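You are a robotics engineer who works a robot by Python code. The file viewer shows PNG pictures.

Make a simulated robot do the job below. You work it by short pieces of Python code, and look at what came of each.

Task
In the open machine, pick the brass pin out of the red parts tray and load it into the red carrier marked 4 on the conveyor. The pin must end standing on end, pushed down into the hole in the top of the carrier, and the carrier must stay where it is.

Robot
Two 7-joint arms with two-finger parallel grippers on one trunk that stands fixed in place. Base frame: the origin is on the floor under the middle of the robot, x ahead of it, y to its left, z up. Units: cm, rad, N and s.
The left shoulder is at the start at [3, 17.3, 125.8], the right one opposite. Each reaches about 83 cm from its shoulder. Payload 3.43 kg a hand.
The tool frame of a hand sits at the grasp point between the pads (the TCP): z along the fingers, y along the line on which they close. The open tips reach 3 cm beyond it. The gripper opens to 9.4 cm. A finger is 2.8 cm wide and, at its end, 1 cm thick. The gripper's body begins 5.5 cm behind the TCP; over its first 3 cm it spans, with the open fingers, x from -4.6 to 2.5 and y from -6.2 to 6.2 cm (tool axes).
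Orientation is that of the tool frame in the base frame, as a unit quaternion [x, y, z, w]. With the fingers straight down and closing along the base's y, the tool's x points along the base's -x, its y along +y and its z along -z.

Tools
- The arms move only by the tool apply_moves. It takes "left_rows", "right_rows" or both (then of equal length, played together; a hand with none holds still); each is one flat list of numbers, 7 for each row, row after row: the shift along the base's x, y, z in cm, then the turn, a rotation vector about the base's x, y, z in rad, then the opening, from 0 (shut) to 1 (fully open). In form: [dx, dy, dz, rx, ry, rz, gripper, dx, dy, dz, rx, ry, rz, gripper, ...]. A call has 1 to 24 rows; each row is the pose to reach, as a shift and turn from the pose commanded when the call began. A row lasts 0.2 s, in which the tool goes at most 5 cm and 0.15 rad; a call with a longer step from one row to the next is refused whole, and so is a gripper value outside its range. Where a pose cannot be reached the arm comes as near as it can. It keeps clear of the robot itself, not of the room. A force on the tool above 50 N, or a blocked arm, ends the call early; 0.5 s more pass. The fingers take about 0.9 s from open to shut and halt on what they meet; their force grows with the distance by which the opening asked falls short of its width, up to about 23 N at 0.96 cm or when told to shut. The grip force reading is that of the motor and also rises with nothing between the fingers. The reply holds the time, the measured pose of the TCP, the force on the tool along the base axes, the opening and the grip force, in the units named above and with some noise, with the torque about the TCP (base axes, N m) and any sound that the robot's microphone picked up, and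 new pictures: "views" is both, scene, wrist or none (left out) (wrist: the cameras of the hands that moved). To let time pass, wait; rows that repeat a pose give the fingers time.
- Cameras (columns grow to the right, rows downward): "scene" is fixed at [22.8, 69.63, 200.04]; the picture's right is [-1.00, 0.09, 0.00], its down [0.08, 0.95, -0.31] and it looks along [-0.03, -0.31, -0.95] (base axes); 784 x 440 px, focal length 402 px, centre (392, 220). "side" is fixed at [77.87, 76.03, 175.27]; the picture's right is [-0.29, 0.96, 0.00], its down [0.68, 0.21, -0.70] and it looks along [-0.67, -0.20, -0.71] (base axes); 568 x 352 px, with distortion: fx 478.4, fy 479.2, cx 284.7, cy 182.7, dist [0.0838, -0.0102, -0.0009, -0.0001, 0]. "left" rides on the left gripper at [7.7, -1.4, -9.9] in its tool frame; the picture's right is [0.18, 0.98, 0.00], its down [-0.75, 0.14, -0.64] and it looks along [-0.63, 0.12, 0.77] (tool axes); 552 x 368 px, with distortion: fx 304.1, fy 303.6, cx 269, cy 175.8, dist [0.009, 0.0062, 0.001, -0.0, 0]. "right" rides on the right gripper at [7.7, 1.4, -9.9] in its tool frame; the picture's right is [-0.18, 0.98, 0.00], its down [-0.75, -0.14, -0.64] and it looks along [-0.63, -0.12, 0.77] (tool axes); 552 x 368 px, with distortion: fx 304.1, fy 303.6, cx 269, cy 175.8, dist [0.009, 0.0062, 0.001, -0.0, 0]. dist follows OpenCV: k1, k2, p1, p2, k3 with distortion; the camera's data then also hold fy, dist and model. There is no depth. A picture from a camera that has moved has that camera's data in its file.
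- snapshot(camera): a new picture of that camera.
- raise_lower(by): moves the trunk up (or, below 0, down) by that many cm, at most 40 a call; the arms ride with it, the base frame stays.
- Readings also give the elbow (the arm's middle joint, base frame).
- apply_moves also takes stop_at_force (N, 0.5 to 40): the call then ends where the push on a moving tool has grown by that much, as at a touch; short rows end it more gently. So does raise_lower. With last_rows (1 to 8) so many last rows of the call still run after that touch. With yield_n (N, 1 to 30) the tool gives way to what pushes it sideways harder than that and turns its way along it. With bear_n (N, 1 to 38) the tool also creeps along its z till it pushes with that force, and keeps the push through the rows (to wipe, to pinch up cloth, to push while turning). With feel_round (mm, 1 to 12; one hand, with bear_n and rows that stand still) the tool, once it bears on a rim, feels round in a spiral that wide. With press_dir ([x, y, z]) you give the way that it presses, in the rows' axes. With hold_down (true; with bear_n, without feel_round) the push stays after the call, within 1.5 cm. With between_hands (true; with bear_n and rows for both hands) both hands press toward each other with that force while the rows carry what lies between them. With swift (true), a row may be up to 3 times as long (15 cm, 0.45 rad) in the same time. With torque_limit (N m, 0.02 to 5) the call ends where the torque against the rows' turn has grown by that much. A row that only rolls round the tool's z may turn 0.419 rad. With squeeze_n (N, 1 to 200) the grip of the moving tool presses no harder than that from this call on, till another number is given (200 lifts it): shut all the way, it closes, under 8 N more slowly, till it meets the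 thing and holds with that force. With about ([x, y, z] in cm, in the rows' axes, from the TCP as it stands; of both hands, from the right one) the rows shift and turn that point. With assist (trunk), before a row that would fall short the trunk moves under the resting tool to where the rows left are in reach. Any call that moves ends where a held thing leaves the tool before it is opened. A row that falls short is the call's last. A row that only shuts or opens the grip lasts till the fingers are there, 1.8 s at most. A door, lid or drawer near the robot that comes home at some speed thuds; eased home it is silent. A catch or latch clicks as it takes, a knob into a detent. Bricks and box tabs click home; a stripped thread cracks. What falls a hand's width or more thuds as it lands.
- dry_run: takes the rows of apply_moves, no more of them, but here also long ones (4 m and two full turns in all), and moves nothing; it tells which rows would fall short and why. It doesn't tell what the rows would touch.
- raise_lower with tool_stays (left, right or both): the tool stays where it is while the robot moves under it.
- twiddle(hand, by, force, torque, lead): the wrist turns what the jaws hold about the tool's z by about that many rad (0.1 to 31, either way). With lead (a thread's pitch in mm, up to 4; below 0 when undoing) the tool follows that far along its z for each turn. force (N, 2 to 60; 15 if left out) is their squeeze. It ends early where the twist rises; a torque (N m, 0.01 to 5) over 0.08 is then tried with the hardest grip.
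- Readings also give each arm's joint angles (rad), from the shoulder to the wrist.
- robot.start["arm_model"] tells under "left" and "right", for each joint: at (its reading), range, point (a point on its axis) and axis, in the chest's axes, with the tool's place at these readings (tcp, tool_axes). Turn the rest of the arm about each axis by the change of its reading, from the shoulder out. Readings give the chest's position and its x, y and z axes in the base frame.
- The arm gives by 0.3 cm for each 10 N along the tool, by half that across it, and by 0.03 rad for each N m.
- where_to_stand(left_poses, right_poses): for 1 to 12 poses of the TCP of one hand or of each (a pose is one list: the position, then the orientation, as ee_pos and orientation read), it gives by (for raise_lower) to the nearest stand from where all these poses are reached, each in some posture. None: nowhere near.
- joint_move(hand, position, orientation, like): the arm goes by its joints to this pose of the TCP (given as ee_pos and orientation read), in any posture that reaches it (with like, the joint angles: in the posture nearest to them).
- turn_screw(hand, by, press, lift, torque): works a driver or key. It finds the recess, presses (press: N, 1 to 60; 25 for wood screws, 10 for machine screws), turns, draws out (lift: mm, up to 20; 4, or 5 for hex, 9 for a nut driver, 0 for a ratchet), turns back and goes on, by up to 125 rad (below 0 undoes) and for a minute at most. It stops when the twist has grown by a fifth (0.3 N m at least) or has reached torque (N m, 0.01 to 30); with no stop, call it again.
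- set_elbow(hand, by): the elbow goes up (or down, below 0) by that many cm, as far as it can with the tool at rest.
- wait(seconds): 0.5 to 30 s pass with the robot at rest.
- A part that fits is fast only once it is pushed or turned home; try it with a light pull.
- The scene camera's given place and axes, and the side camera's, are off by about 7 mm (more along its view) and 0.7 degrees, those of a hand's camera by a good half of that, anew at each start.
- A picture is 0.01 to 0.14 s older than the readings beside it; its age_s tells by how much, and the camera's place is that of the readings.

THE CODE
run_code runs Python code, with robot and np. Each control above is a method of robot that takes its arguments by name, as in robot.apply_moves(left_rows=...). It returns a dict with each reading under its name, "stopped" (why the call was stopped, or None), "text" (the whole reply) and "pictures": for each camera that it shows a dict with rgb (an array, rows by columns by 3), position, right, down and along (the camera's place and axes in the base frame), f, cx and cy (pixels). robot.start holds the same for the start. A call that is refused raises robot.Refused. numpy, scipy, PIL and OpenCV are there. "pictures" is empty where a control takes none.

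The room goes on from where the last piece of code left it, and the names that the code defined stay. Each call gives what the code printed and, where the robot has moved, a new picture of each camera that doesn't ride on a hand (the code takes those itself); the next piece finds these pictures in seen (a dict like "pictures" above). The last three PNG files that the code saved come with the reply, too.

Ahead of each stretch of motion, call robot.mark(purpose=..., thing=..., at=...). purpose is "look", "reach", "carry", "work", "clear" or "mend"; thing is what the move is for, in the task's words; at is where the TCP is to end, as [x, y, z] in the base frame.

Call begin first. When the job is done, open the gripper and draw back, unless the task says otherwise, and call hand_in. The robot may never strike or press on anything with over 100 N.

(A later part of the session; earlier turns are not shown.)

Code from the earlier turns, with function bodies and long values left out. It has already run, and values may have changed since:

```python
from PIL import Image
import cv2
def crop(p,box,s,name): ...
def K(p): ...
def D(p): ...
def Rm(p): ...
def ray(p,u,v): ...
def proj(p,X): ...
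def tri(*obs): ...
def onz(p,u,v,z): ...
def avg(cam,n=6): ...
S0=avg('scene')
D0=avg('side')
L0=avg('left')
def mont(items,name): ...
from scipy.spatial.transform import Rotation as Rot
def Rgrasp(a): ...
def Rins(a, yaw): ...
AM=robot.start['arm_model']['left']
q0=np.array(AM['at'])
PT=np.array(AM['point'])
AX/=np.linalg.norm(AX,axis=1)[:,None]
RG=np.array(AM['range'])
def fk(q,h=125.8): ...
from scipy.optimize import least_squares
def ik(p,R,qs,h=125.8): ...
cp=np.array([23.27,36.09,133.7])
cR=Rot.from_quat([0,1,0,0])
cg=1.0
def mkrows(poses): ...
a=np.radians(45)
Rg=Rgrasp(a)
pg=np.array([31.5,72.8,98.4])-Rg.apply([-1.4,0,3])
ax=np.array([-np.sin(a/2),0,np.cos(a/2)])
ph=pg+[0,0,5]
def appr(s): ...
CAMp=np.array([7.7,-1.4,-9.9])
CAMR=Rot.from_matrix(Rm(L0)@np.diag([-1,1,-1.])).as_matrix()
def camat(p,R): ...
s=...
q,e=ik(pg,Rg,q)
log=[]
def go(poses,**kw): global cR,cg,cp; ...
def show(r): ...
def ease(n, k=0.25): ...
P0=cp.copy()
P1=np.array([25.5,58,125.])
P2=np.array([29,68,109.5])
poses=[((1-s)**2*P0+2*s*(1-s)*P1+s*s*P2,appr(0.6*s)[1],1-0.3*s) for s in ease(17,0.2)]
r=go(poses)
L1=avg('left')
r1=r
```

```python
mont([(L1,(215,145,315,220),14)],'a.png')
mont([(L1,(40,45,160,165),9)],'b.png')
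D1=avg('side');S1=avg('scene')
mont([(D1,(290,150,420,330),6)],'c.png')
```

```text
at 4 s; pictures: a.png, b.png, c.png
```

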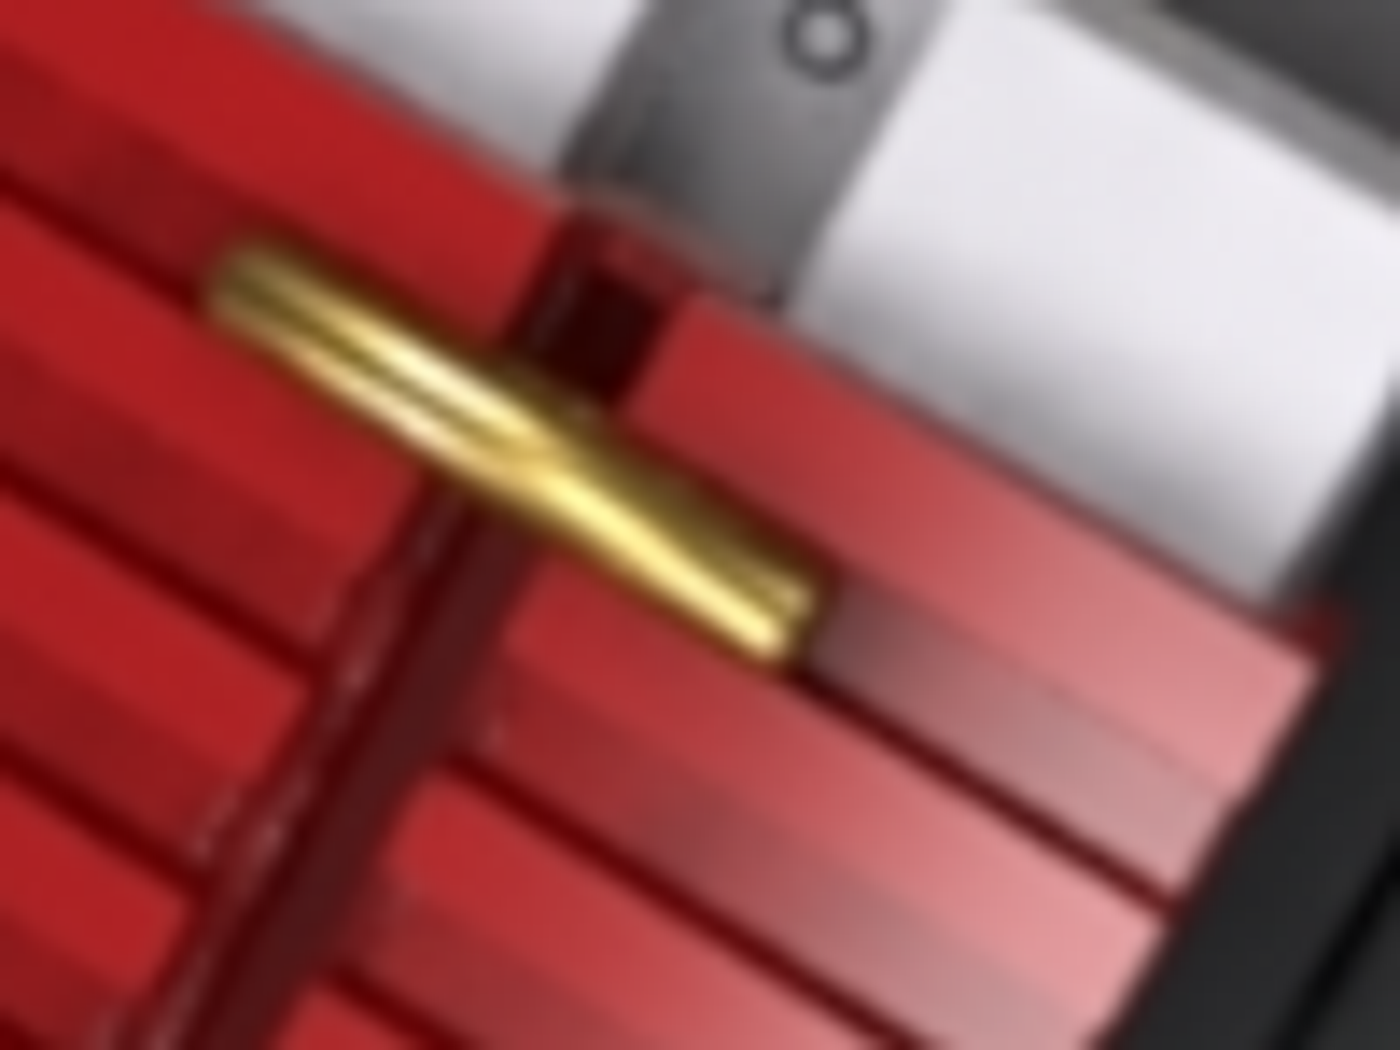

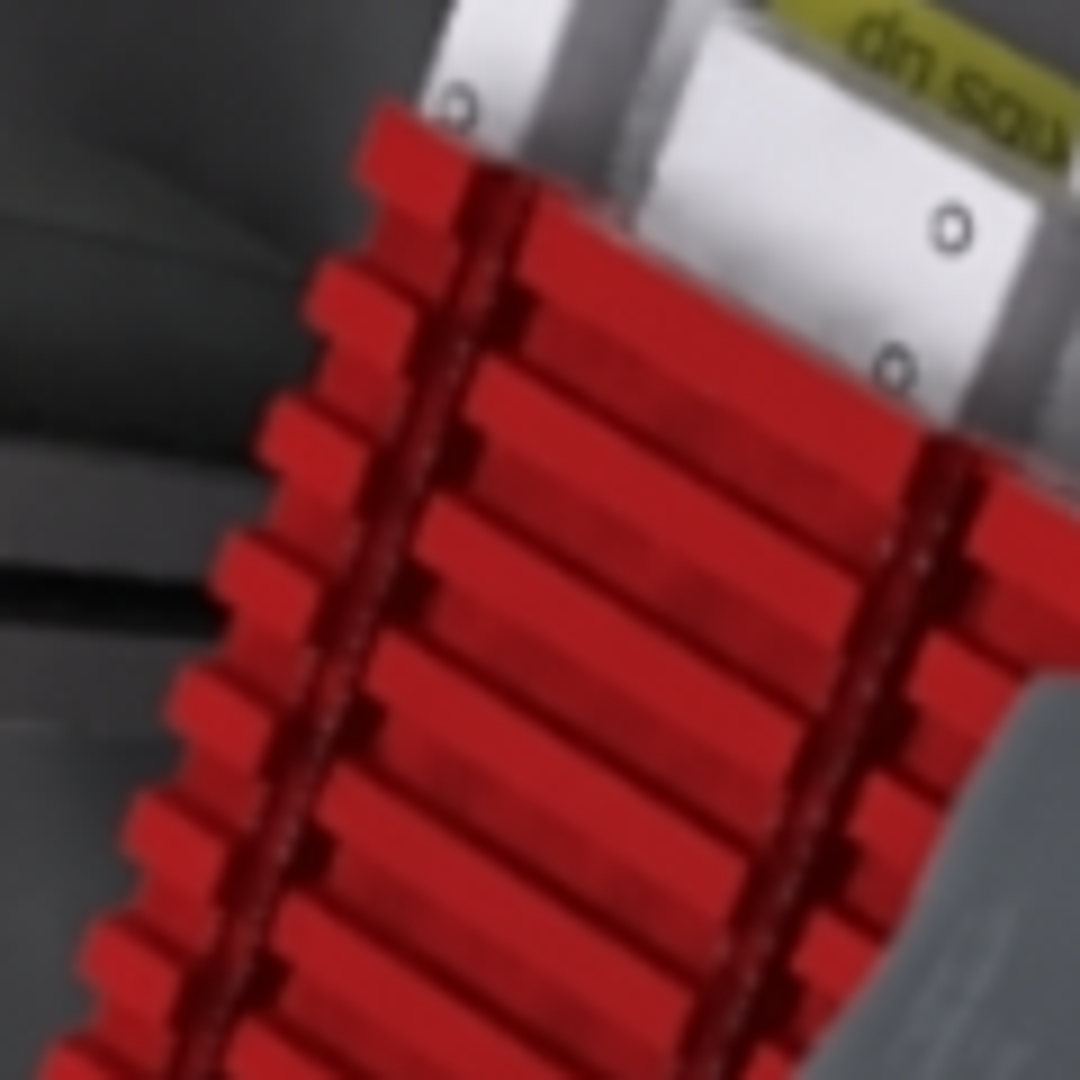

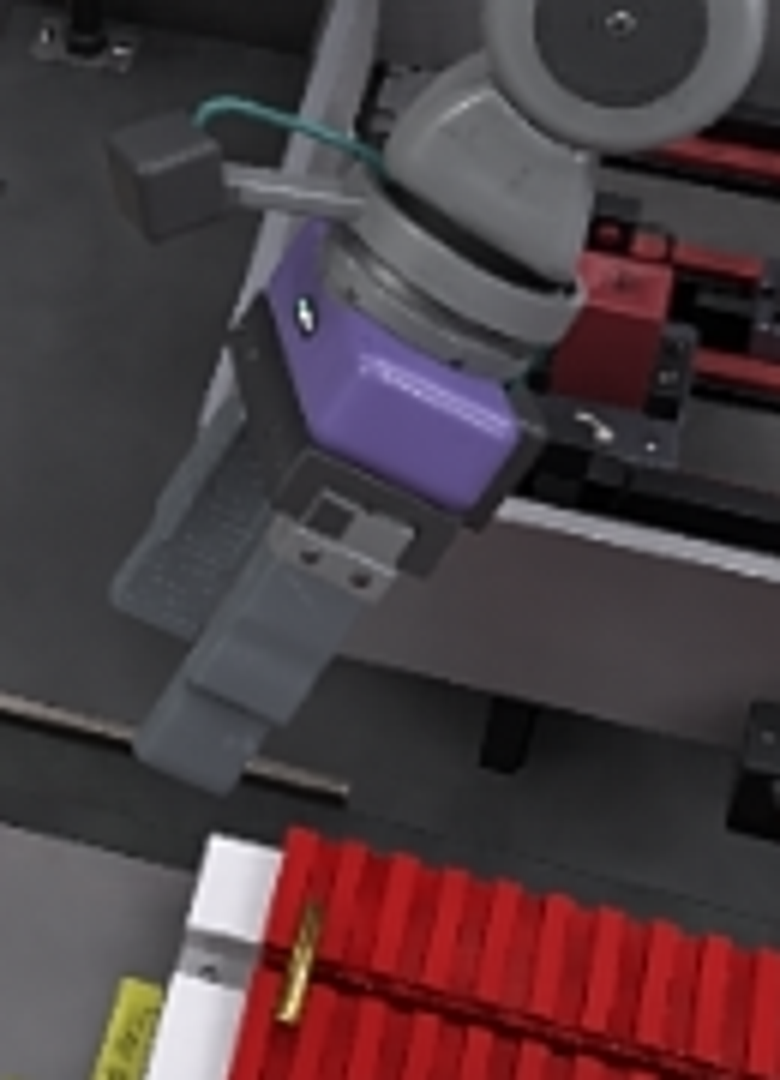

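```python
def onx(p,u,v,x):
    o,d=ray(p,u,v); return (o+d*(x-o[0])/d[0]).round(2)
def ony(p,u,v,y):
    o,d=ray(p,u,v); return (o+d*(y-o[1])/d[1]).round(2)
f1=lambda x,y:(L1,215+x/14,145+y/14)
f0=lambda x,y:(L0,455+x/14,65+y/14)
fb=lambda x,y:(L1,40+x/9,45+y/9)
print('screw',tri(f1(826,37),f0(55,513)))
print('ribcorner',tri(f1(1322,668),f0(490,228)),tri(f1(700,290),f0(262,570)),tri(f1(1165,928),f0(640,258)))
print('pinB',tri(f1(803,618),f0(465,480)),'pinA',tri(f1(225,272),f0(250,780)))
z=98.2
for n,o in dict(r1a=f1(1322,668),r1b=f1(1235,800),r2a=f1(1165,928),c1=f1(700,290),c1b=f1(622,410),c2=f1(568,210),c2b=f1(495,345),c3=f1(435,765),c4=f1(310,685),far=fb(385,100),far2=fb(352,168)).items():print(n,onz(*o,z))
xe=onz(*fb(385,100),z)[0]
for xy in [(385,100),(352,168),(372,235),(325,257),(302,310),(318,372),(280,398),(257,447),(272,505),(232,535),(210,583),(226,640)]:print(onx(*fb(*xy),xe))
mont([(L0,(390,60,510,170),10)],'a.png')
mont([(L1,(155,10,335,200),6)],'b.png')
```

```text
screw (array([31.78, 68.72, 98.31]), [0.2, 0.2])
ribcorner (array([ 27.44,  69.99, 100.09]), [0.14, 0.14]) (array([ 31.32,  69.94, 100.2 ]), [0.2, 0.2]) (array([ 27.43,  71.58, 100.28]), [0.12, 0.12])
pinB (array([ 29.86,  71.06, 100.66]), [0.14, 0.14]) pinA (array([ 33.63,  71.17, 100.46]), [0.19, 0.19])
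r1a [27.38 70.47 98.2 ]
r1b [27.42 71.39 98.2 ]
r2a [27.4  72.25 98.2 ]
c1 [31.56 70.43 98.2 ]
c1b [31.63 71.28 98.2 ]
c2 [32.48 70.42 98.2 ]
c2b [32.49 71.34 98.2 ]
c3 [31.62 73.76 98.2 ]
c4 [32.53 73.75 98.2 ]
far [51.6 70.3 98.2]
far2 [51.72 71.09 98.2 ]
[51.6 70.3 98.2]
[51.6  71.07 98.31]
[51.6  71.7  97.84]
[51.6  72.04 98.28]
[51.6  72.64 98.33]
[51.6  73.27 97.92]
[51.6  73.63 98.25]
[51.6  74.2  98.32]
[51.6  74.82 97.93]
[51.6  75.21 98.27]
[51.6  75.79 98.33]
[51.6  76.43 97.93]
at 4 s; pictures: a.png, b.png
```

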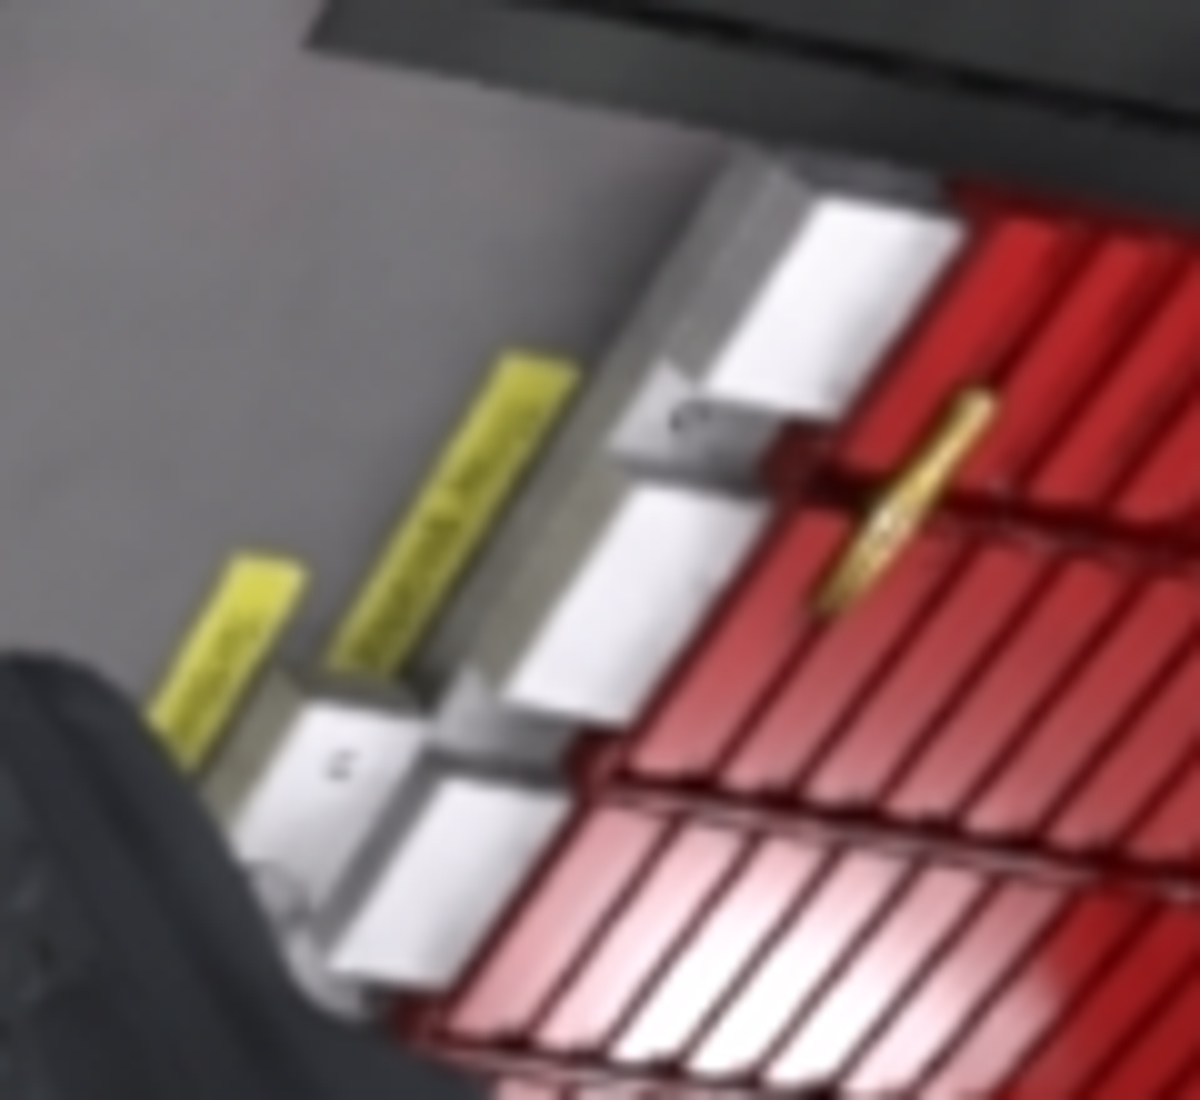

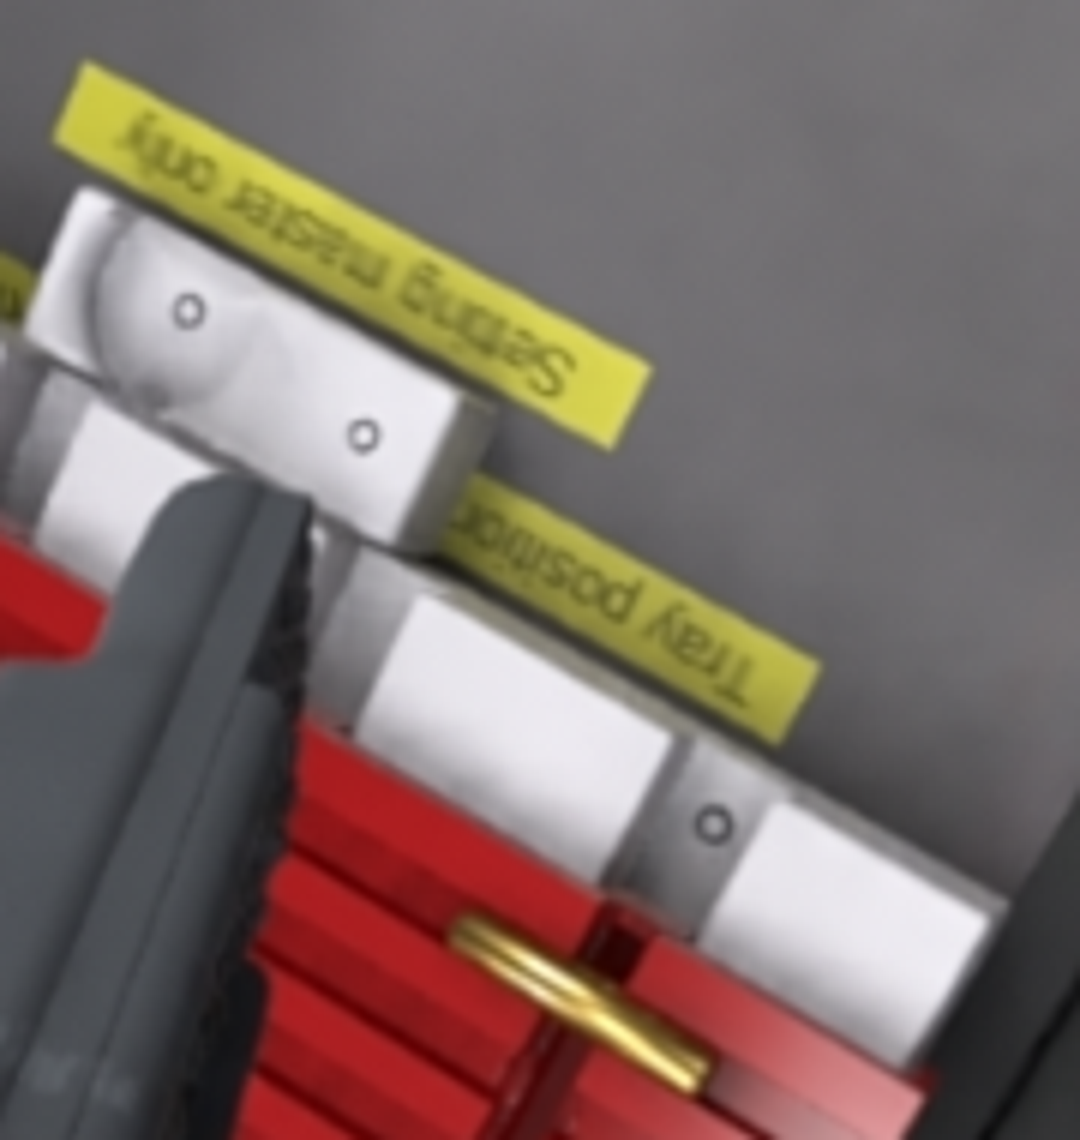

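```python
P0=cp.copy();P2=np.array([29.6,71.3,107.2]);P1=np.array([29.4,70.5,108.8])
poses=[((1-s)**2*P0+2*s*(1-s)*P1+s*s*P2,appr(0.6+0.4*s)[1],0.7-0.45*s) for s in ease(11,0.2)]
print(robot.dry_run(left_rows=mkrows(poses))['text'])
robot.mark(purpose='reach',thing='brass pin',at=[29.8,71.3,103.2])
r2=go(poses)
L2=avg('left');D2=avg('side');S2=avg('scene')
crop(L2,(0,0,552,368),2.5,'a.png')
```

```text
every row is in reach
t: 6.5
left_ee_pos: [29.7, 71.39, 107.31]
left_orientation: [0.924, 0.001, 0.383, 0.001]
left_force: [0.0, 0.3, -0.7]
left_torque: [0.01, -0.01, 0.02]
left_finger_gap: 2.5
left_grip_force: 0.0
left_joint angles: [1.203, 0.752, -0.255, 1.171, 1.093, 1.021, 1.131]
left_elbow: [10.92, 46.31, 137.65]
left joints allow a turn about the tool's z of: [5.061, -1.92]
chest position: [-0.07, -0.0, 125.8]
at 6 s; pictures: scene, side, a.png
```

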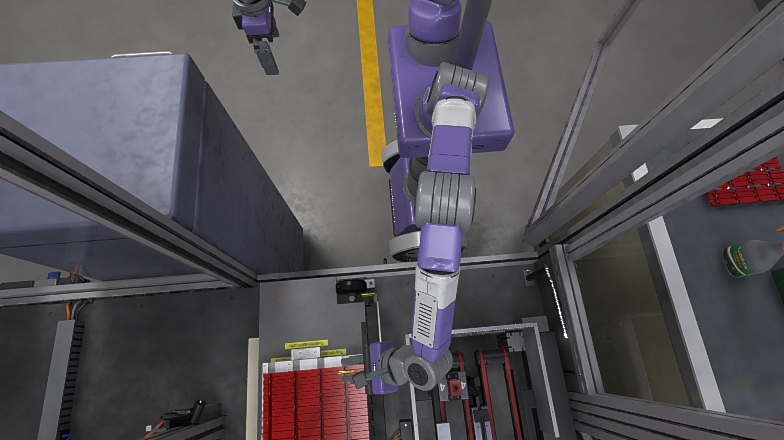

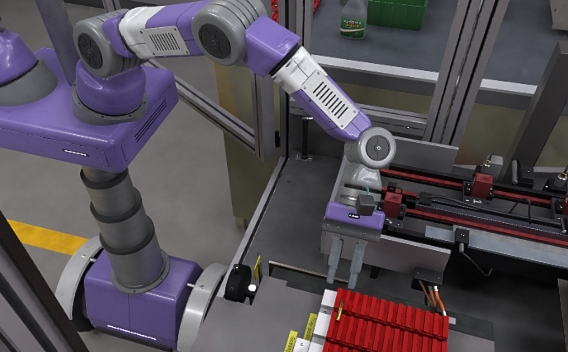

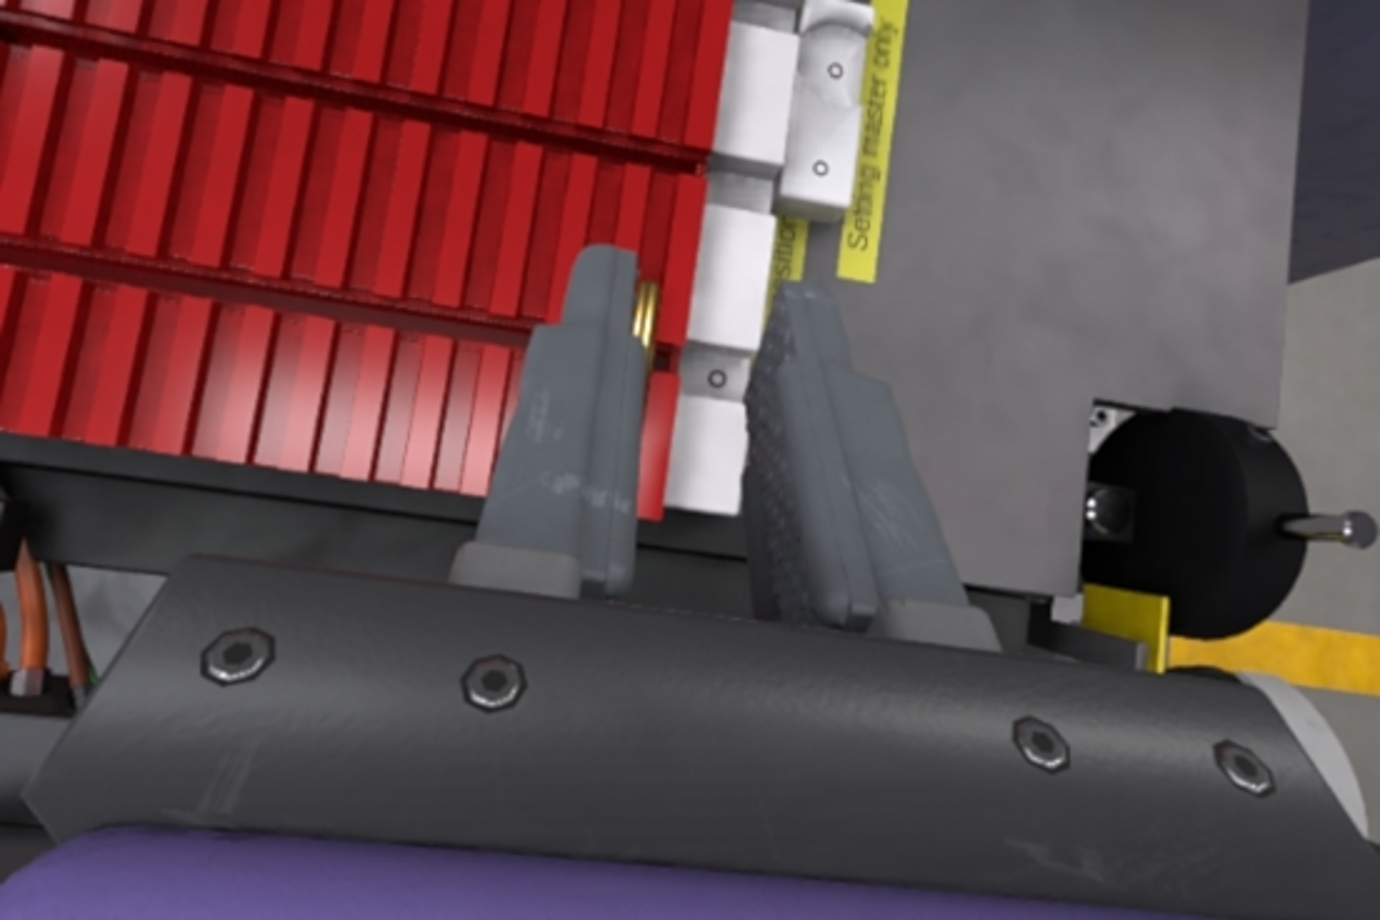

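```python
mont([(L2,(220,10,370,220),6)],'a.png')
mont([(S0,(255,330,375,385),12)],'b.png')
mont([(D2,(270,240,390,352),10)],'c.png')
def toolpose(p):
    R=Rot.from_matrix(Rm(p).T@CAMR);return np.array(p['position'])-R.apply(CAMp),R
for p,r in ((L0,robot.start),(L1,r1),(L2,r2)):
    t,R=toolpose(p);print(t,R.as_quat(),r['left_ee_pos'],r['left_orientation'],fk(np.array(r['left_joint angles']))[0], Rot.from_quat(r['left_orientation']).inv().apply(p['position']-r['left_ee_pos']))
```

```text
[ 23.26  35.92 133.9 ] [ 1.45154392e-16  1.00000000e+00 -2.57443504e-17 -6.34911701e-17] [23.23, 36.17, 133.71] [0.0, 1.0, 0.0, 0.0] [ 23.25528526  36.11170151 133.70343348] [  7.67  -1.65 -10.09]
[ 28.9325223   67.85542736 109.70113606] [ 0.74618008 -0.58882518  0.31063426  0.00256066] [29.05, 67.9, 109.56] [0.747, -0.588, 0.31, 0.002] [ 28.96541632  67.98343643 109.48774319] [  7.77282306  -1.32569698 -10.06715695]
[ 29.54996424  71.3469601  107.37146612] [9.23933594e-01 3.04093804e-04 3.82544446e-01 2.52364353e-03] [29.7, 71.39, 107.31] [0.924, 0.001, 0.383, 0.001] [ 29.60819182  71.45523041 107.33692482] [  7.64536859  -1.38917312 -10.03867208]
at 6 s; pictures: a.png, b.png, c.png
```

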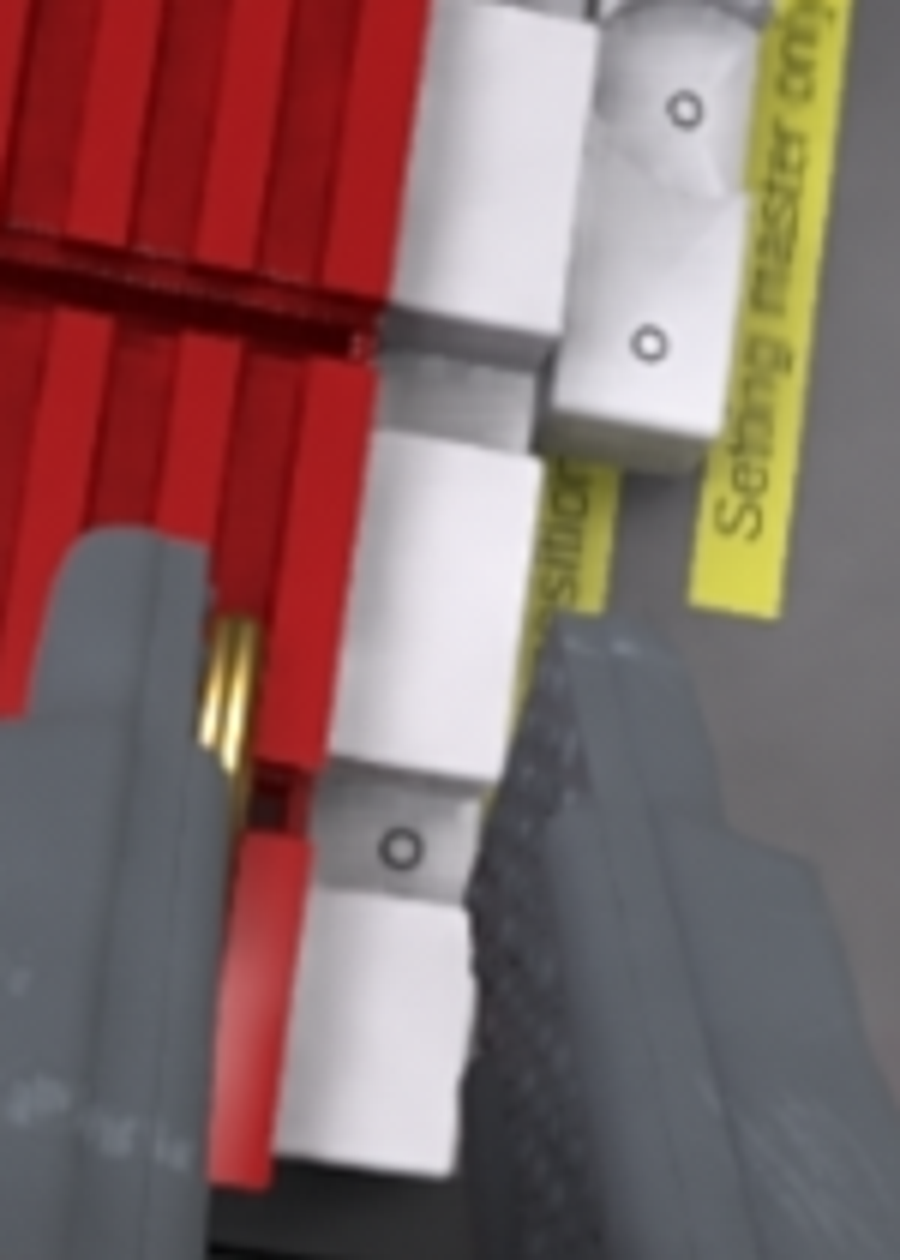

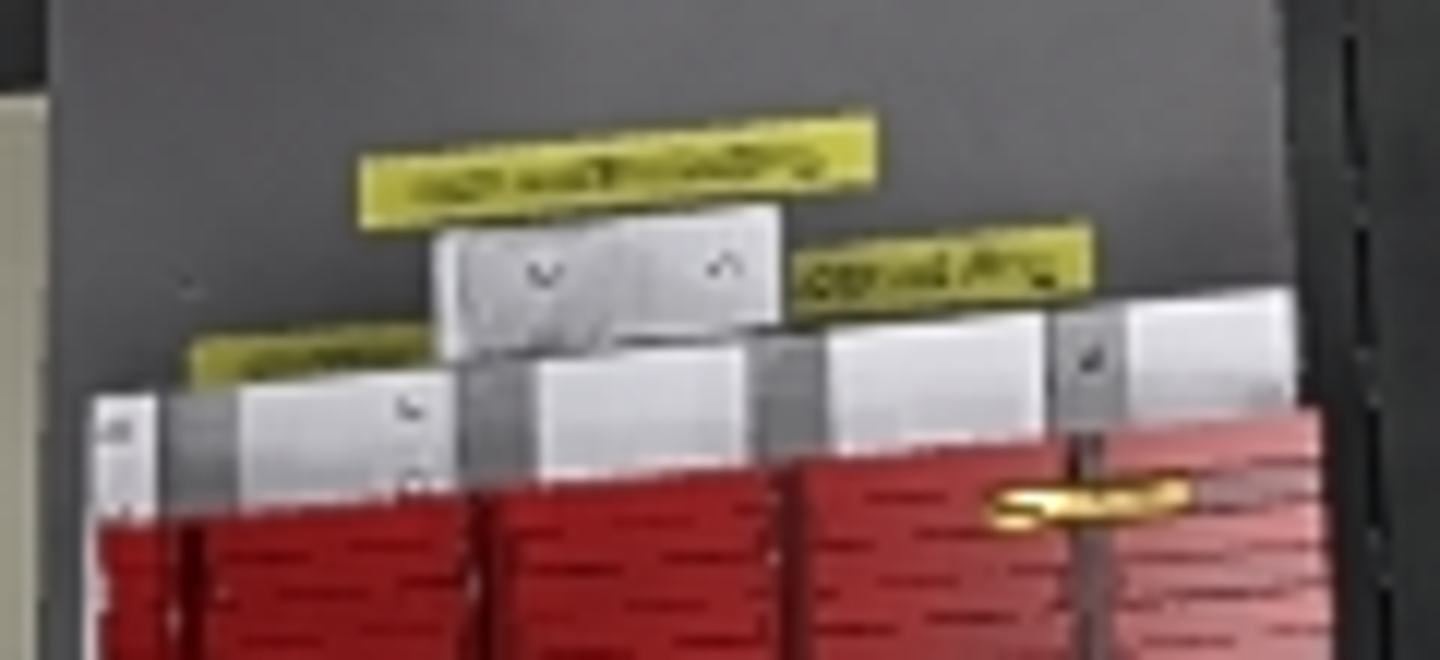

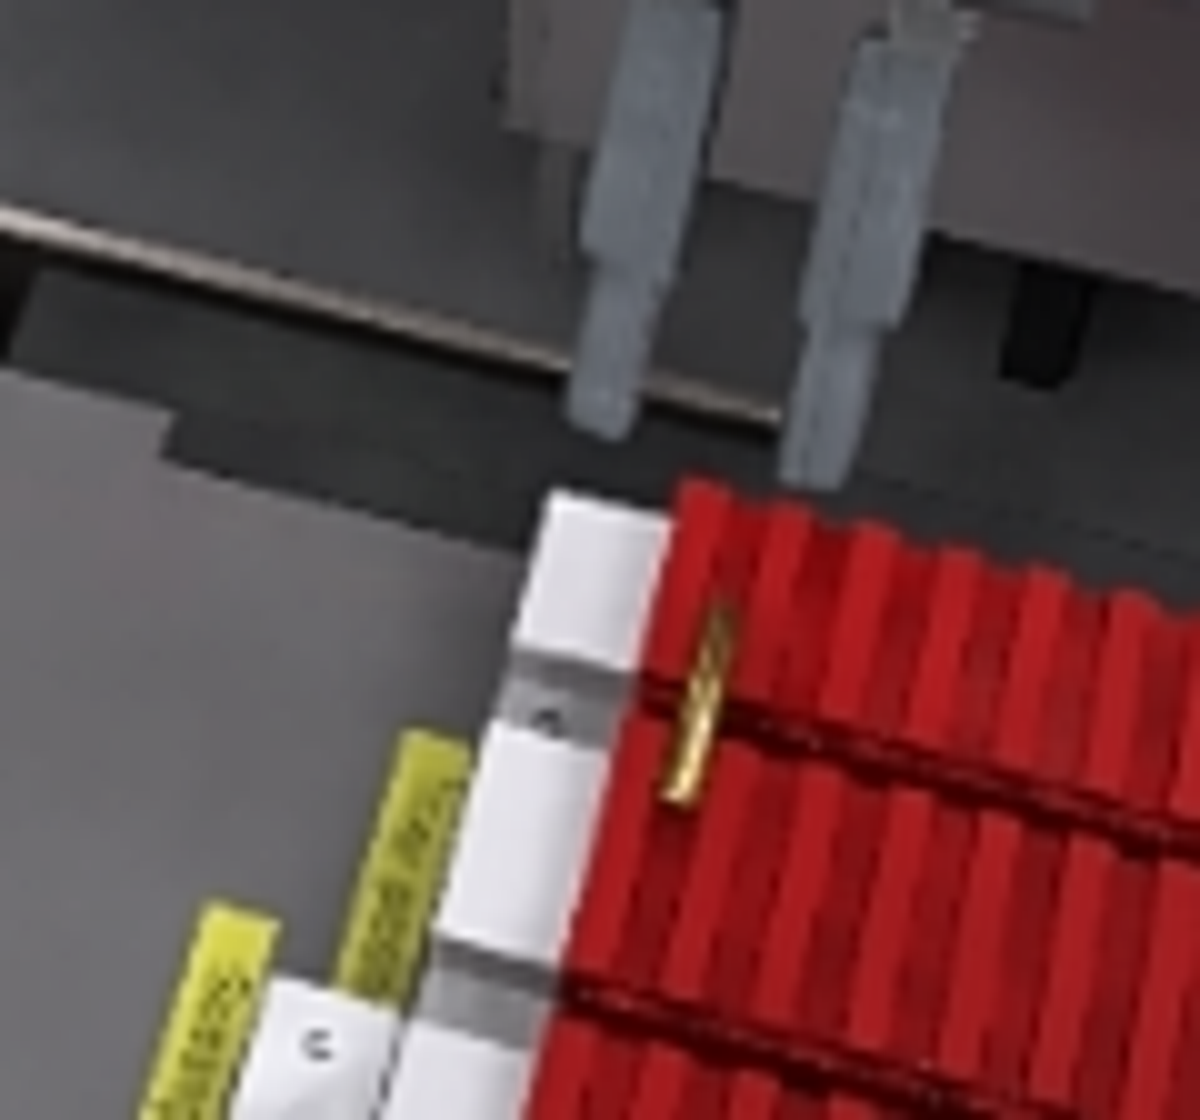

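```python
CAMp2=np.array([7.7,-1.42,-10.0])
def bestpose(r,p=None):
    a,Ra=np.array(r['left_ee_pos']),Rot.from_quat(r['left_orientation'])
    b,Rb,_=fk(np.array(r['left_joint angles']),r['chest position'][2])
    Rs=[Ra,Rb]
    return (a+b)/2,Rot.concatenate(Rs).mean()
views={'L0':(L0,bestpose(robot.start)),'L1':(L1,bestpose(r1)),'L2':(L2,bestpose(r2)),'S':(S0,None),'D':(D0,None)}
obs=[]
def add(v,box,s,sig=0.5,**pts):
    for n,(x,y) in pts.items(): obs.append((v,n,box[0]+x/s,box[1]+y/s,sig))
add('L2',(220,10),6,s1=(401,849),s2=(650,344),s3=(686,109),m1=(780,620),m2=(689,603),w1=(456,1175),w2=(499,779),w3=(541,460),t1=(267,1190),t2=(311,840),t3=(322,770),t4=(376,368),b1=(720,436),b2=(553,408),t2b=(243,831),t3b=(254,760))
add('L2',(220,10),6,sig=0.8,pA=(238,617))
add('L1',(155,10),6,s1=(714,824),s2=(363,436),s3=(189,311),m1=(653,368),m2=(611,451),m3=(86,59),m4=(52,140),n1=(821,664),n2=(778,746),w1=(990,915),w2=(672,736),w3=(421,594),t1=(924,1098),b1=(458,400),b2=(388,541))
add('L1',(215,145),14,t2=(700,290),t3=(568,210),t2b=(622,410),t3b=(495,345))
add('L1',(215,145),14,sig=0.8,pA=(225,272),pB=(803,618))
add('L0',(390,60),10,s1=(690,417),s2=(341,765),m1=(236,553),m2=(308,565),n1=(505,351),n2=(581,362),w1=(818,197),w3=(503,700),w2=(632,481),b1=(308,703),k1=(303,45))
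add('L0',(455,65),14,sig=0.8,t1=(490,228),t2=(262,570),pA=(250,780),pB=(465,480))
add('S',(255,330),12,s1=(1090,358),s2=(724,265),s3=(544,270),m1=(876,113),m2=(879,186),m3=(359,157),m4=(361,230),n1=(1091,221),n2=(1094,291),w1=(1291,288),w2=(1043,312),w3=(828,331),t1=(1319,407),b1=(779,205),b2=(781,322),pA=(992,512),pB=(1192,492))
add('D',(270,240),10,s1=(548,720),s2=(318,1044),m1=(205,900),m2=(280,921),n1=(403,727),w1=(553,490),w2=(492,720),w3=(435,934),t1=(682,477),b1=(276,975),k1=(160,458),pA=(679,800),pB=(724,607))
add('L1',(0,0),2.5,sig=1,k1=(932,198),k2=(1056,63),g1=(1268,573))
add('L2',(0,0),2.5,sig=1.2,ball=(1357,529))
add('D',(0,0),2.5,sig=1,ball=(590,666));add('S',(0,0),2,sig=1,ball=(697,567));add('L0',(0,0),2,sig=1,ball=(739,160))
# carrier
add('S',(430,362),12,hole=(310,306),c1=(238,222),c2=(365,210),c3=(385,392),c4=(255,405))
add('D',(368,180),12,hole=(305,207),c1=(200,243),c2=(220,143),c3=(408,172),c4=(392,277))
add('S',(250,290),4,sig=1,g0=(628,183),g2=(1142,138));add('D',(290,130),4,sig=1,g0=(140,372),g2=(257,2))
# points on the tool: (view, toolpose, tool coords, u, v, sig)
tobs=[('L0',None,[1.3,-4.71,2.9],352/2,174/2,2),('L0',None,[1.3,4.71,2.9],768/2,250/2,2),
('L1',None,[1.3,-3.35,2.9],516/2.5,231/2.5,2),('L1',None,[1.3,3.35,2.9],890/2.5,298/2.5,2),
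('L2',None,[1.3,-1.25,2.9],220+210/6,10+545/6,2),('L2',None,[1.3,1.25,2.9],220+558/6,10+612/6,2),
('D',views['L2'][1],[1.3,1.25,3],270+628/10,240+442/10,0.7),('D',views['L2'][1],[1.3,-1.25,3],270+779/10,240+482/10,0.7)]
def cam_from(p,pos,M):
    d=dict(p);d.update(position=pos,right=M[0],down=M[1],along=M[2]);return d
def BA(verbose=True):
    global cams,X,mount,tposes
    from collections import Counter
    cnt=Counter(o[1] for o in obs);names=[n for n in cnt if cnt[n]>1];vs=list(views)
    O=[o for o in obs if o[1] in names]
    X0=np.array([tri(*[(views[o[0]][0],o[2],o[3]) for o in O if o[1]==n])[0] for n in names])
    def un(x):
        m=x[:6];cs={};tp={}
        for i,v in enumerate(vs):
            e=x[6+6*i:12+6*i];p,ps=views[v]
            if ps is None: cs[v]=cam_from(p,p['position']+e[:3],Rot.from_rotvec(e[3:]).as_matrix()@Rm(p))
            else:
                t=ps[0]+e[:3];R=Rot.from_rotvec(e[3:])*ps[1];tp[v]=(t,R)
                cs[v]=cam_from(p,t+R.apply(CAMp+m[:3]),Rot.from_rotvec(m[3:]).as_matrix()@CAMR@R.as_matrix().T)
        return m,cs,tp,dict(zip(names,x[6+6*len(vs):].reshape(-1,3)))
    def res(x):
        m,cs,tp,XX=un(x);r=[]
        for v,n,u,w,s in O: r+=list((proj(cs[v],XX[n])[0]-[u,w])/s)
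        for v,ps,pt,u,w,s in tobs:
            ps=ps or tp[v]; r+=list((proj(cs[v],ps[0]+ps[1].apply(pt))[0]-[u,w])/s)
        r+=list(m[:3]/0.3)+list(m[3:]/0.007)
        for i,v in enumerate(vs):
            e=x[6+6*i:12+6*i]
            r+=list(e[:3]/0.7)+list(e[3:]/0.012) if views[v][1] is None else list(e[:3]/0.05)+list(e[3:]/0.0015)
        return np.array(r)
    s=least_squares(res,np.r_[np.zeros(6+6*len(vs)),X0.ravel()],loss='soft_l1',f_scale=2,x_scale='jac')
    mount,cams,tposes,X=un(s.x)
    sd=np.sqrt(np.diag(np.linalg.inv(s.jac.T@s.jac)))
    print('mount',mount.round(3),sd[:6].round(3),'rms',np.sqrt(np.mean(s.fun**2)))
    if verbose:
        for i,v in enumerate(vs):print(v,s.x[6+6*i:12+6*i].round(3))
        for i,n in enumerate(names):print(n,X[n].round(2),sd[6+6*len(vs)+3*i:][:3].round(2))
    rr=s.fun[:2*(len(O)+len(tobs))].reshape(-1,2)
    for o,e in zip(O,rr):
        if np.abs(e).max()>2:print('out',o[:2],e.round(1))
    for o,e in zip(tobs,rr[len(O):]):print('tool',o[0],o[2],(e*o[5]).round(1))
BA()
```

```text
mount [-0.286 -0.346  0.385 -0.001  0.002  0.007] [0.076 0.056 0.105 0.003 0.002 0.004] rms 0.3559995488653628
L0 [-0.003 -0.     0.003  0.     0.     0.   ]
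L1 [-0.011 -0.004  0.016 -0.    -0.     0.   ]
L2 [ 0.009 -0.002 -0.01   0.     0.     0.   ]
S [-0.271 -0.23  -0.47  -0.008 -0.011  0.002]
D [-0.353 -0.506 -0.183 -0.002  0.001 -0.003]
s1 [32.51 69.32 96.28] [0.06 0.05 0.15]
s2 [39.73 66.98 96.56] [0.07 0.06 0.14]
s3 [43.58 66.69 95.76] [0.14 0.07 0.21]
m1 [36.91 64.15 94.88] [0.07 0.05 0.14]
m2 [36.91 65.5  94.88] [0.07 0.05 0.15]
w1 [28.44 68.32 97.36] [0.05 0.05 0.14]
w2 [33.39 68.39 97.27] [0.06 0.05 0.14]
w3 [37.55 68.43 97.34] [0.07 0.05 0.14]
t1 [27.94 70.68 98.1 ] [0.06 0.05 0.15]
t2 [32.1  70.71 97.95] [0.06 0.05 0.18]
t3 [32.99 70.7  97.92] [0.07 0.05 0.2 ]
b1 [38.69 65.87 96.47] [0.07 0.05 0.14]
b2 [38.74 68.13 96.34] [0.11 0.06 0.22]
t2b [32.11 71.54 97.98] [0.07 0.05 0.21]
t3b [32.92 71.55 98.19] [0.07 0.05 0.2 ]
pA [34.5  71.99 98.39] [0.07 0.06 0.15]
m3 [47.57 64.13 94.79] [0.22 0.09 0.31]
m4 [47.52 65.48 94.88] [0.22 0.09 0.31]
n1 [32.56 66.68 94.86] [0.06 0.05 0.16]
n2 [32.53 68.03 94.86] [0.07 0.06 0.22]
pB [30.54 71.95 98.36] [0.07 0.07 0.17]
k1 [28.4  60.72 94.93] [0.07 0.07 0.17]
ball [ 30.45  51.65 100.45] [0.1  0.11 0.15]
hole [  8.04  77.17 104.18] [0.23 0.15 0.37]
c1 [  9.13  75.64 103.94] [0.22 0.14 0.36]
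c2 [  6.77  75.63 103.99] [0.23 0.15 0.38]
c3 [  6.9   78.71 104.35] [0.24 0.15 0.38]
c4 [  9.27  78.75 104.24] [0.22 0.15 0.36]
g0 [ 17.58  65.37 102.98] [0.27 0.18 0.48]
g2 [-12.82  65.34 102.4 ] [0.53 0.28 0.72]
tool L0 [1.3, -4.71, 2.9] [0.2 0.2]
tool L0 [1.3, 4.71, 2.9] [-1.2 -0.8]
tool L1 [1.3, -3.35, 2.9] [1.8 0.5]
tool L1 [1.3, 3.35, 2.9] [-1.1  0. ]
tool L2 [1.3, -1.25, 2.9] [1.  0.7]
tool L2 [1.3, 1.25, 2.9] [-2.3 -0.7]
tool D [1.3, 1.25, 3] [ 0.  -0.1]
tool D [1.3, -1.25, 3] [-0.3 -0.3]
at 6 s; pictures: none, as the robot has not moved
```

```python
def rect(c,x0,x1,y0,y1,z,s):
    xs=np.arange(x0,x1,1/s)+.5/s;ys=np.arange(y0,y1,1/s)+.5/s
    G=np.stack(list(np.meshgrid(xs,ys))+[np.full((len(ys),len(xs)),z)],-1)
    uv=proj(c,G.reshape(-1,3)).reshape(len(ys),len(xs),2).astype('float32')-0.5
    return cv2.remap(np.asarray(c['rgb'],'float32'),uv[...,0],uv[...,1],cv2.INTER_CUBIC).clip(0,255)
ims=[rect(cams[v],27,37,70,75,98.05,70) for v in ('L0','L1','L2','D')]
Image.fromarray(np.vstack([np.hstack(ims[:2]),np.hstack(ims[2:])]).astype('uint8')).save('a.png')
for v,im in zip(('L0','L1','L2','D'),ims):
    print(v,cams[v]['position'].round(1))
    for xa,xb in ((31,31.8),(33.3,34.2),(28.5,30),(35.2,36.5)):
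        pr=im[35:210:7,int((xa-27)*70):int((xb-27)*70)].mean(1)
        print(xa,'R',pr[:,0].round().astype(int).tolist());print(xa,'G',pr[:,1].round().astype(int).tolist())
```

```text
L0 [ 15.8  34.4 143.2]
31 R [93, 100, 116, 134, 151, 162, 167, 169, 169, 166, 158, 142, 120, 101, 96, 107, 133, 169, 203, 218, 207, 181, 159, 152, 157]
31 G [37, 30, 33, 39, 43, 44, 43, 42, 42, 43, 42, 37, 29, 26, 36, 61, 96, 137, 172, 183, 161, 120, 81, 56, 48]
33.3 R [91, 94, 110, 131, 151, 163, 169, 171, 170, 168, 160, 143, 120, 105, 113, 137, 160, 170, 173, 182, 192, 187, 171, 159, 158]
33.3 G [40, 31, 35, 45, 55, 59, 59, 58, 58, 59, 58, 50, 39, 39, 60, 95, 126, 140, 142, 147, 148, 131, 101, 75, 62]
28.5 R [95, 101, 119, 141, 159, 171, 177, 180, 181, 181, 178, 172, 164, 155, 147, 138, 127, 114, 110, 119, 137, 157, 171, 177, 179]
28.5 G [38, 28, 30, 36, 41, 42, 40, 39, 38, 38, 38, 36, 32, 29, 27, 24, 18, 9, 5, 9, 21, 32, 38, 40, 39]
35.2 R [89, 91, 111, 139, 162, 178, 185, 187, 187, 187, 186, 184, 183, 180, 175, 163, 143, 118, 105, 112, 136, 160, 175, 180, 181]
35.2 G [41, 32, 42, 59, 75, 84, 86, 85, 84, 84, 84, 84, 85, 86, 84, 77, 60, 38, 25, 32, 54, 74, 86, 89, 88]
L1 [ 27.   65.5 121.3]
31 R [127, 125, 146, 164, 172, 173, 171, 167, 161, 155, 139, 101, 90, 95, 118, 155, 234, 249, 176, 128, 149, 162, 167, 171, 174]
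31 G [109, 84, 68, 55, 50, 50, 50, 49, 48, 49, 47, 30, 42, 64, 92, 131, 215, 228, 134, 56, 49, 49, 49, 49, 50]
33.3 R [155, 139, 148, 162, 172, 174, 172, 168, 162, 156, 141, 108, 90, 125, 208, 187, 137, 205, 170, 125, 144, 157, 162, 166, 169]
33.3 G [140, 98, 65, 41, 34, 34, 33, 33, 31, 32, 32, 24, 34, 90, 184, 164, 112, 175, 124, 47, 35, 33, 32, 32, 33]
28.5 R [151, 128, 162, 200, 203, 203, 204, 204, 205, 205, 198, 183, 181, 179, 179, 179, 180, 146, 91, 146, 205, 210, 209, 210, 209]
28.5 G [135, 88, 98, 120, 118, 118, 119, 120, 120, 122, 119, 114, 120, 121, 121, 122, 123, 87, 25, 72, 124, 125, 123, 124, 124]
35.2 R [154, 134, 142, 160, 171, 174, 174, 175, 175, 174, 168, 151, 141, 139, 138, 136, 133, 118, 102, 125, 161, 171, 172, 173, 172]
35.2 G [139, 94, 59, 38, 31, 30, 30, 30, 31, 31, 31, 23, 21, 23, 22, 23, 23, 16, 2, 14, 32, 32, 31, 30, 31]
L2 [ 28.2  73.2 119.3]
31 R [154, 167, 160, 162, 172, 172, 170, 165, 160, 154, 127, 81, 83, 87, 89, 92, 95, 93, 92, 94, 93, 92, 91, 89, 84]
31 G [148, 139, 83, 47, 48, 50, 52, 53, 53, 56, 52, 44, 75, 89, 93, 96, 99, 97, 97, 99, 98, 97, 96, 93, 88]
33.3 R [180, 190, 169, 159, 172, 171, 168, 165, 161, 156, 135, 97, 121, 224, 182, 135, 214, 133, 81, 93, 96, 96, 96, 96, 93]
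33.3 G [174, 163, 91, 34, 33, 32, 32, 31, 31, 32, 34, 36, 89, 206, 159, 111, 191, 112, 72, 94, 100, 99, 99, 100, 97]
28.5 R [161, 170, 159, 160, 174, 179, 183, 187, 188, 173, 118, 87, 86, 88, 91, 93, 90, 93, 94, 93, 92, 90, 88, 84, 82]
28.5 G [154, 141, 80, 42, 50, 61, 74, 84, 94, 101, 86, 82, 89, 93, 95, 98, 95, 97, 98, 97, 96, 94, 92, 89, 86]
35.2 R [164, 174, 163, 157, 170, 171, 171, 170, 169, 168, 153, 123, 128, 134, 135, 135, 135, 133, 123, 137, 155, 156, 156, 155, 154]
35.2 G [158, 148, 86, 33, 30, 30, 29, 30, 29, 31, 27, 10, 19, 22, 22, 22, 22, 23, 15, 27, 42, 42, 42, 42, 42]
D [ 77.5  75.5 175.1]
31 R [228, 222, 191, 160, 150, 158, 166, 169, 166, 157, 138, 118, 122, 143, 134, 112, 116, 121, 116, 122, 138, 152, 157, 159, 159]
31 G [205, 178, 122, 65, 34, 27, 28, 30, 32, 32, 29, 28, 53, 92, 95, 77, 76, 68, 45, 31, 30, 31, 29, 28, 29]
33.3 R [170, 173, 155, 138, 144, 156, 162, 163, 160, 148, 125, 103, 102, 130, 189, 239, 229, 169, 124, 122, 141, 156, 162, 164, 164]
33.3 G [147, 129, 84, 41, 27, 26, 27, 29, 32, 35, 31, 32, 51, 94, 160, 211, 192, 118, 53, 28, 28, 31, 29, 28, 28]
28.5 R [194, 199, 177, 154, 157, 170, 178, 181, 181, 179, 169, 155, 149, 149, 149, 148, 147, 144, 144, 155, 169, 175, 175, 175, 175]
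28.5 G [170, 153, 104, 52, 32, 29, 30, 31, 32, 33, 27, 19, 17, 20, 21, 21, 20, 16, 13, 20, 29, 32, 30, 30, 32]
35.2 R [210, 210, 183, 152, 147, 158, 168, 171, 171, 168, 155, 136, 128, 130, 132, 131, 132, 130, 128, 139, 157, 166, 167, 167, 166]
35.2 G [190, 169, 117, 59, 31, 27, 28, 29, 31, 32, 26, 14, 11, 17, 20, 19, 20, 17, 12, 17, 29, 32, 29, 29, 29]
at 6 s; pictures: a.png
```

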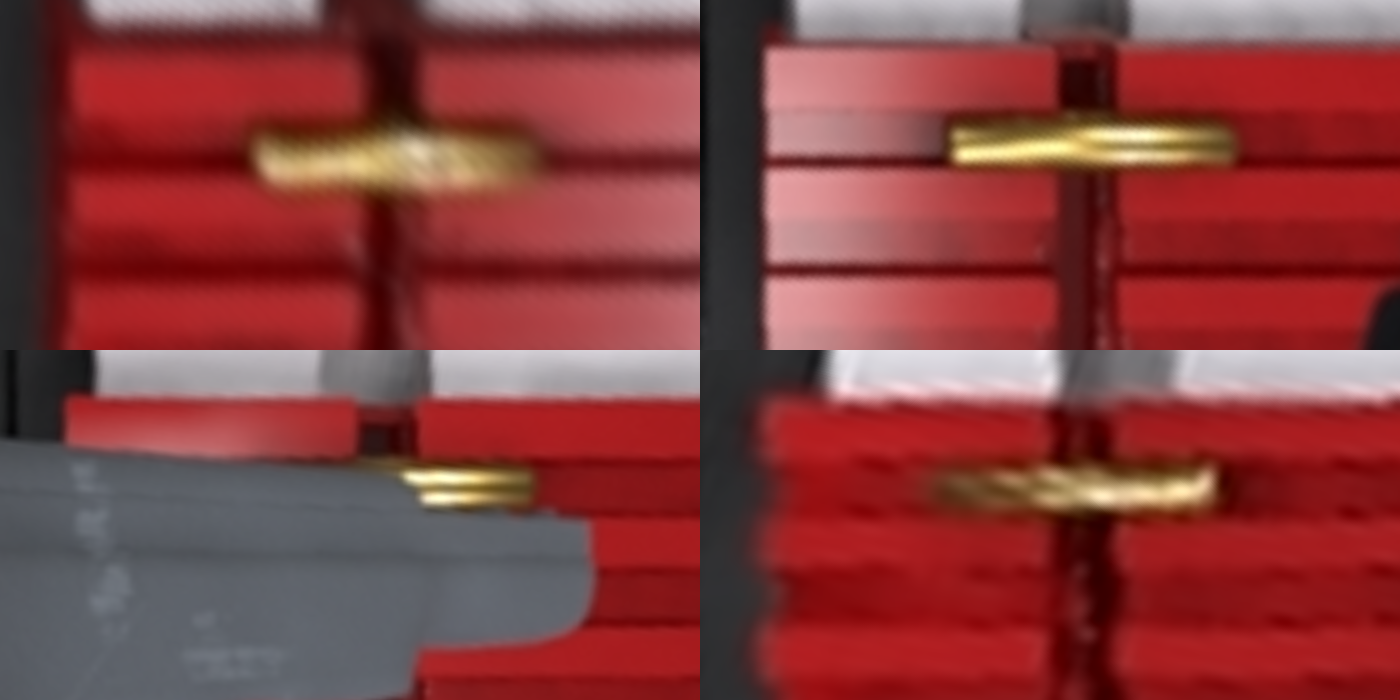

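```python
mont([(S0,(320,100,420,205),7),(D0,(70,0,190,110),7)],'a.png')
mont([(S2,(330,320,480,420),9)],'b.png')
mont([(L1,(420,180,552,320),7)],'c.png')
```

```text
at 6 s; pictures: a.png, b.png, c.png
```

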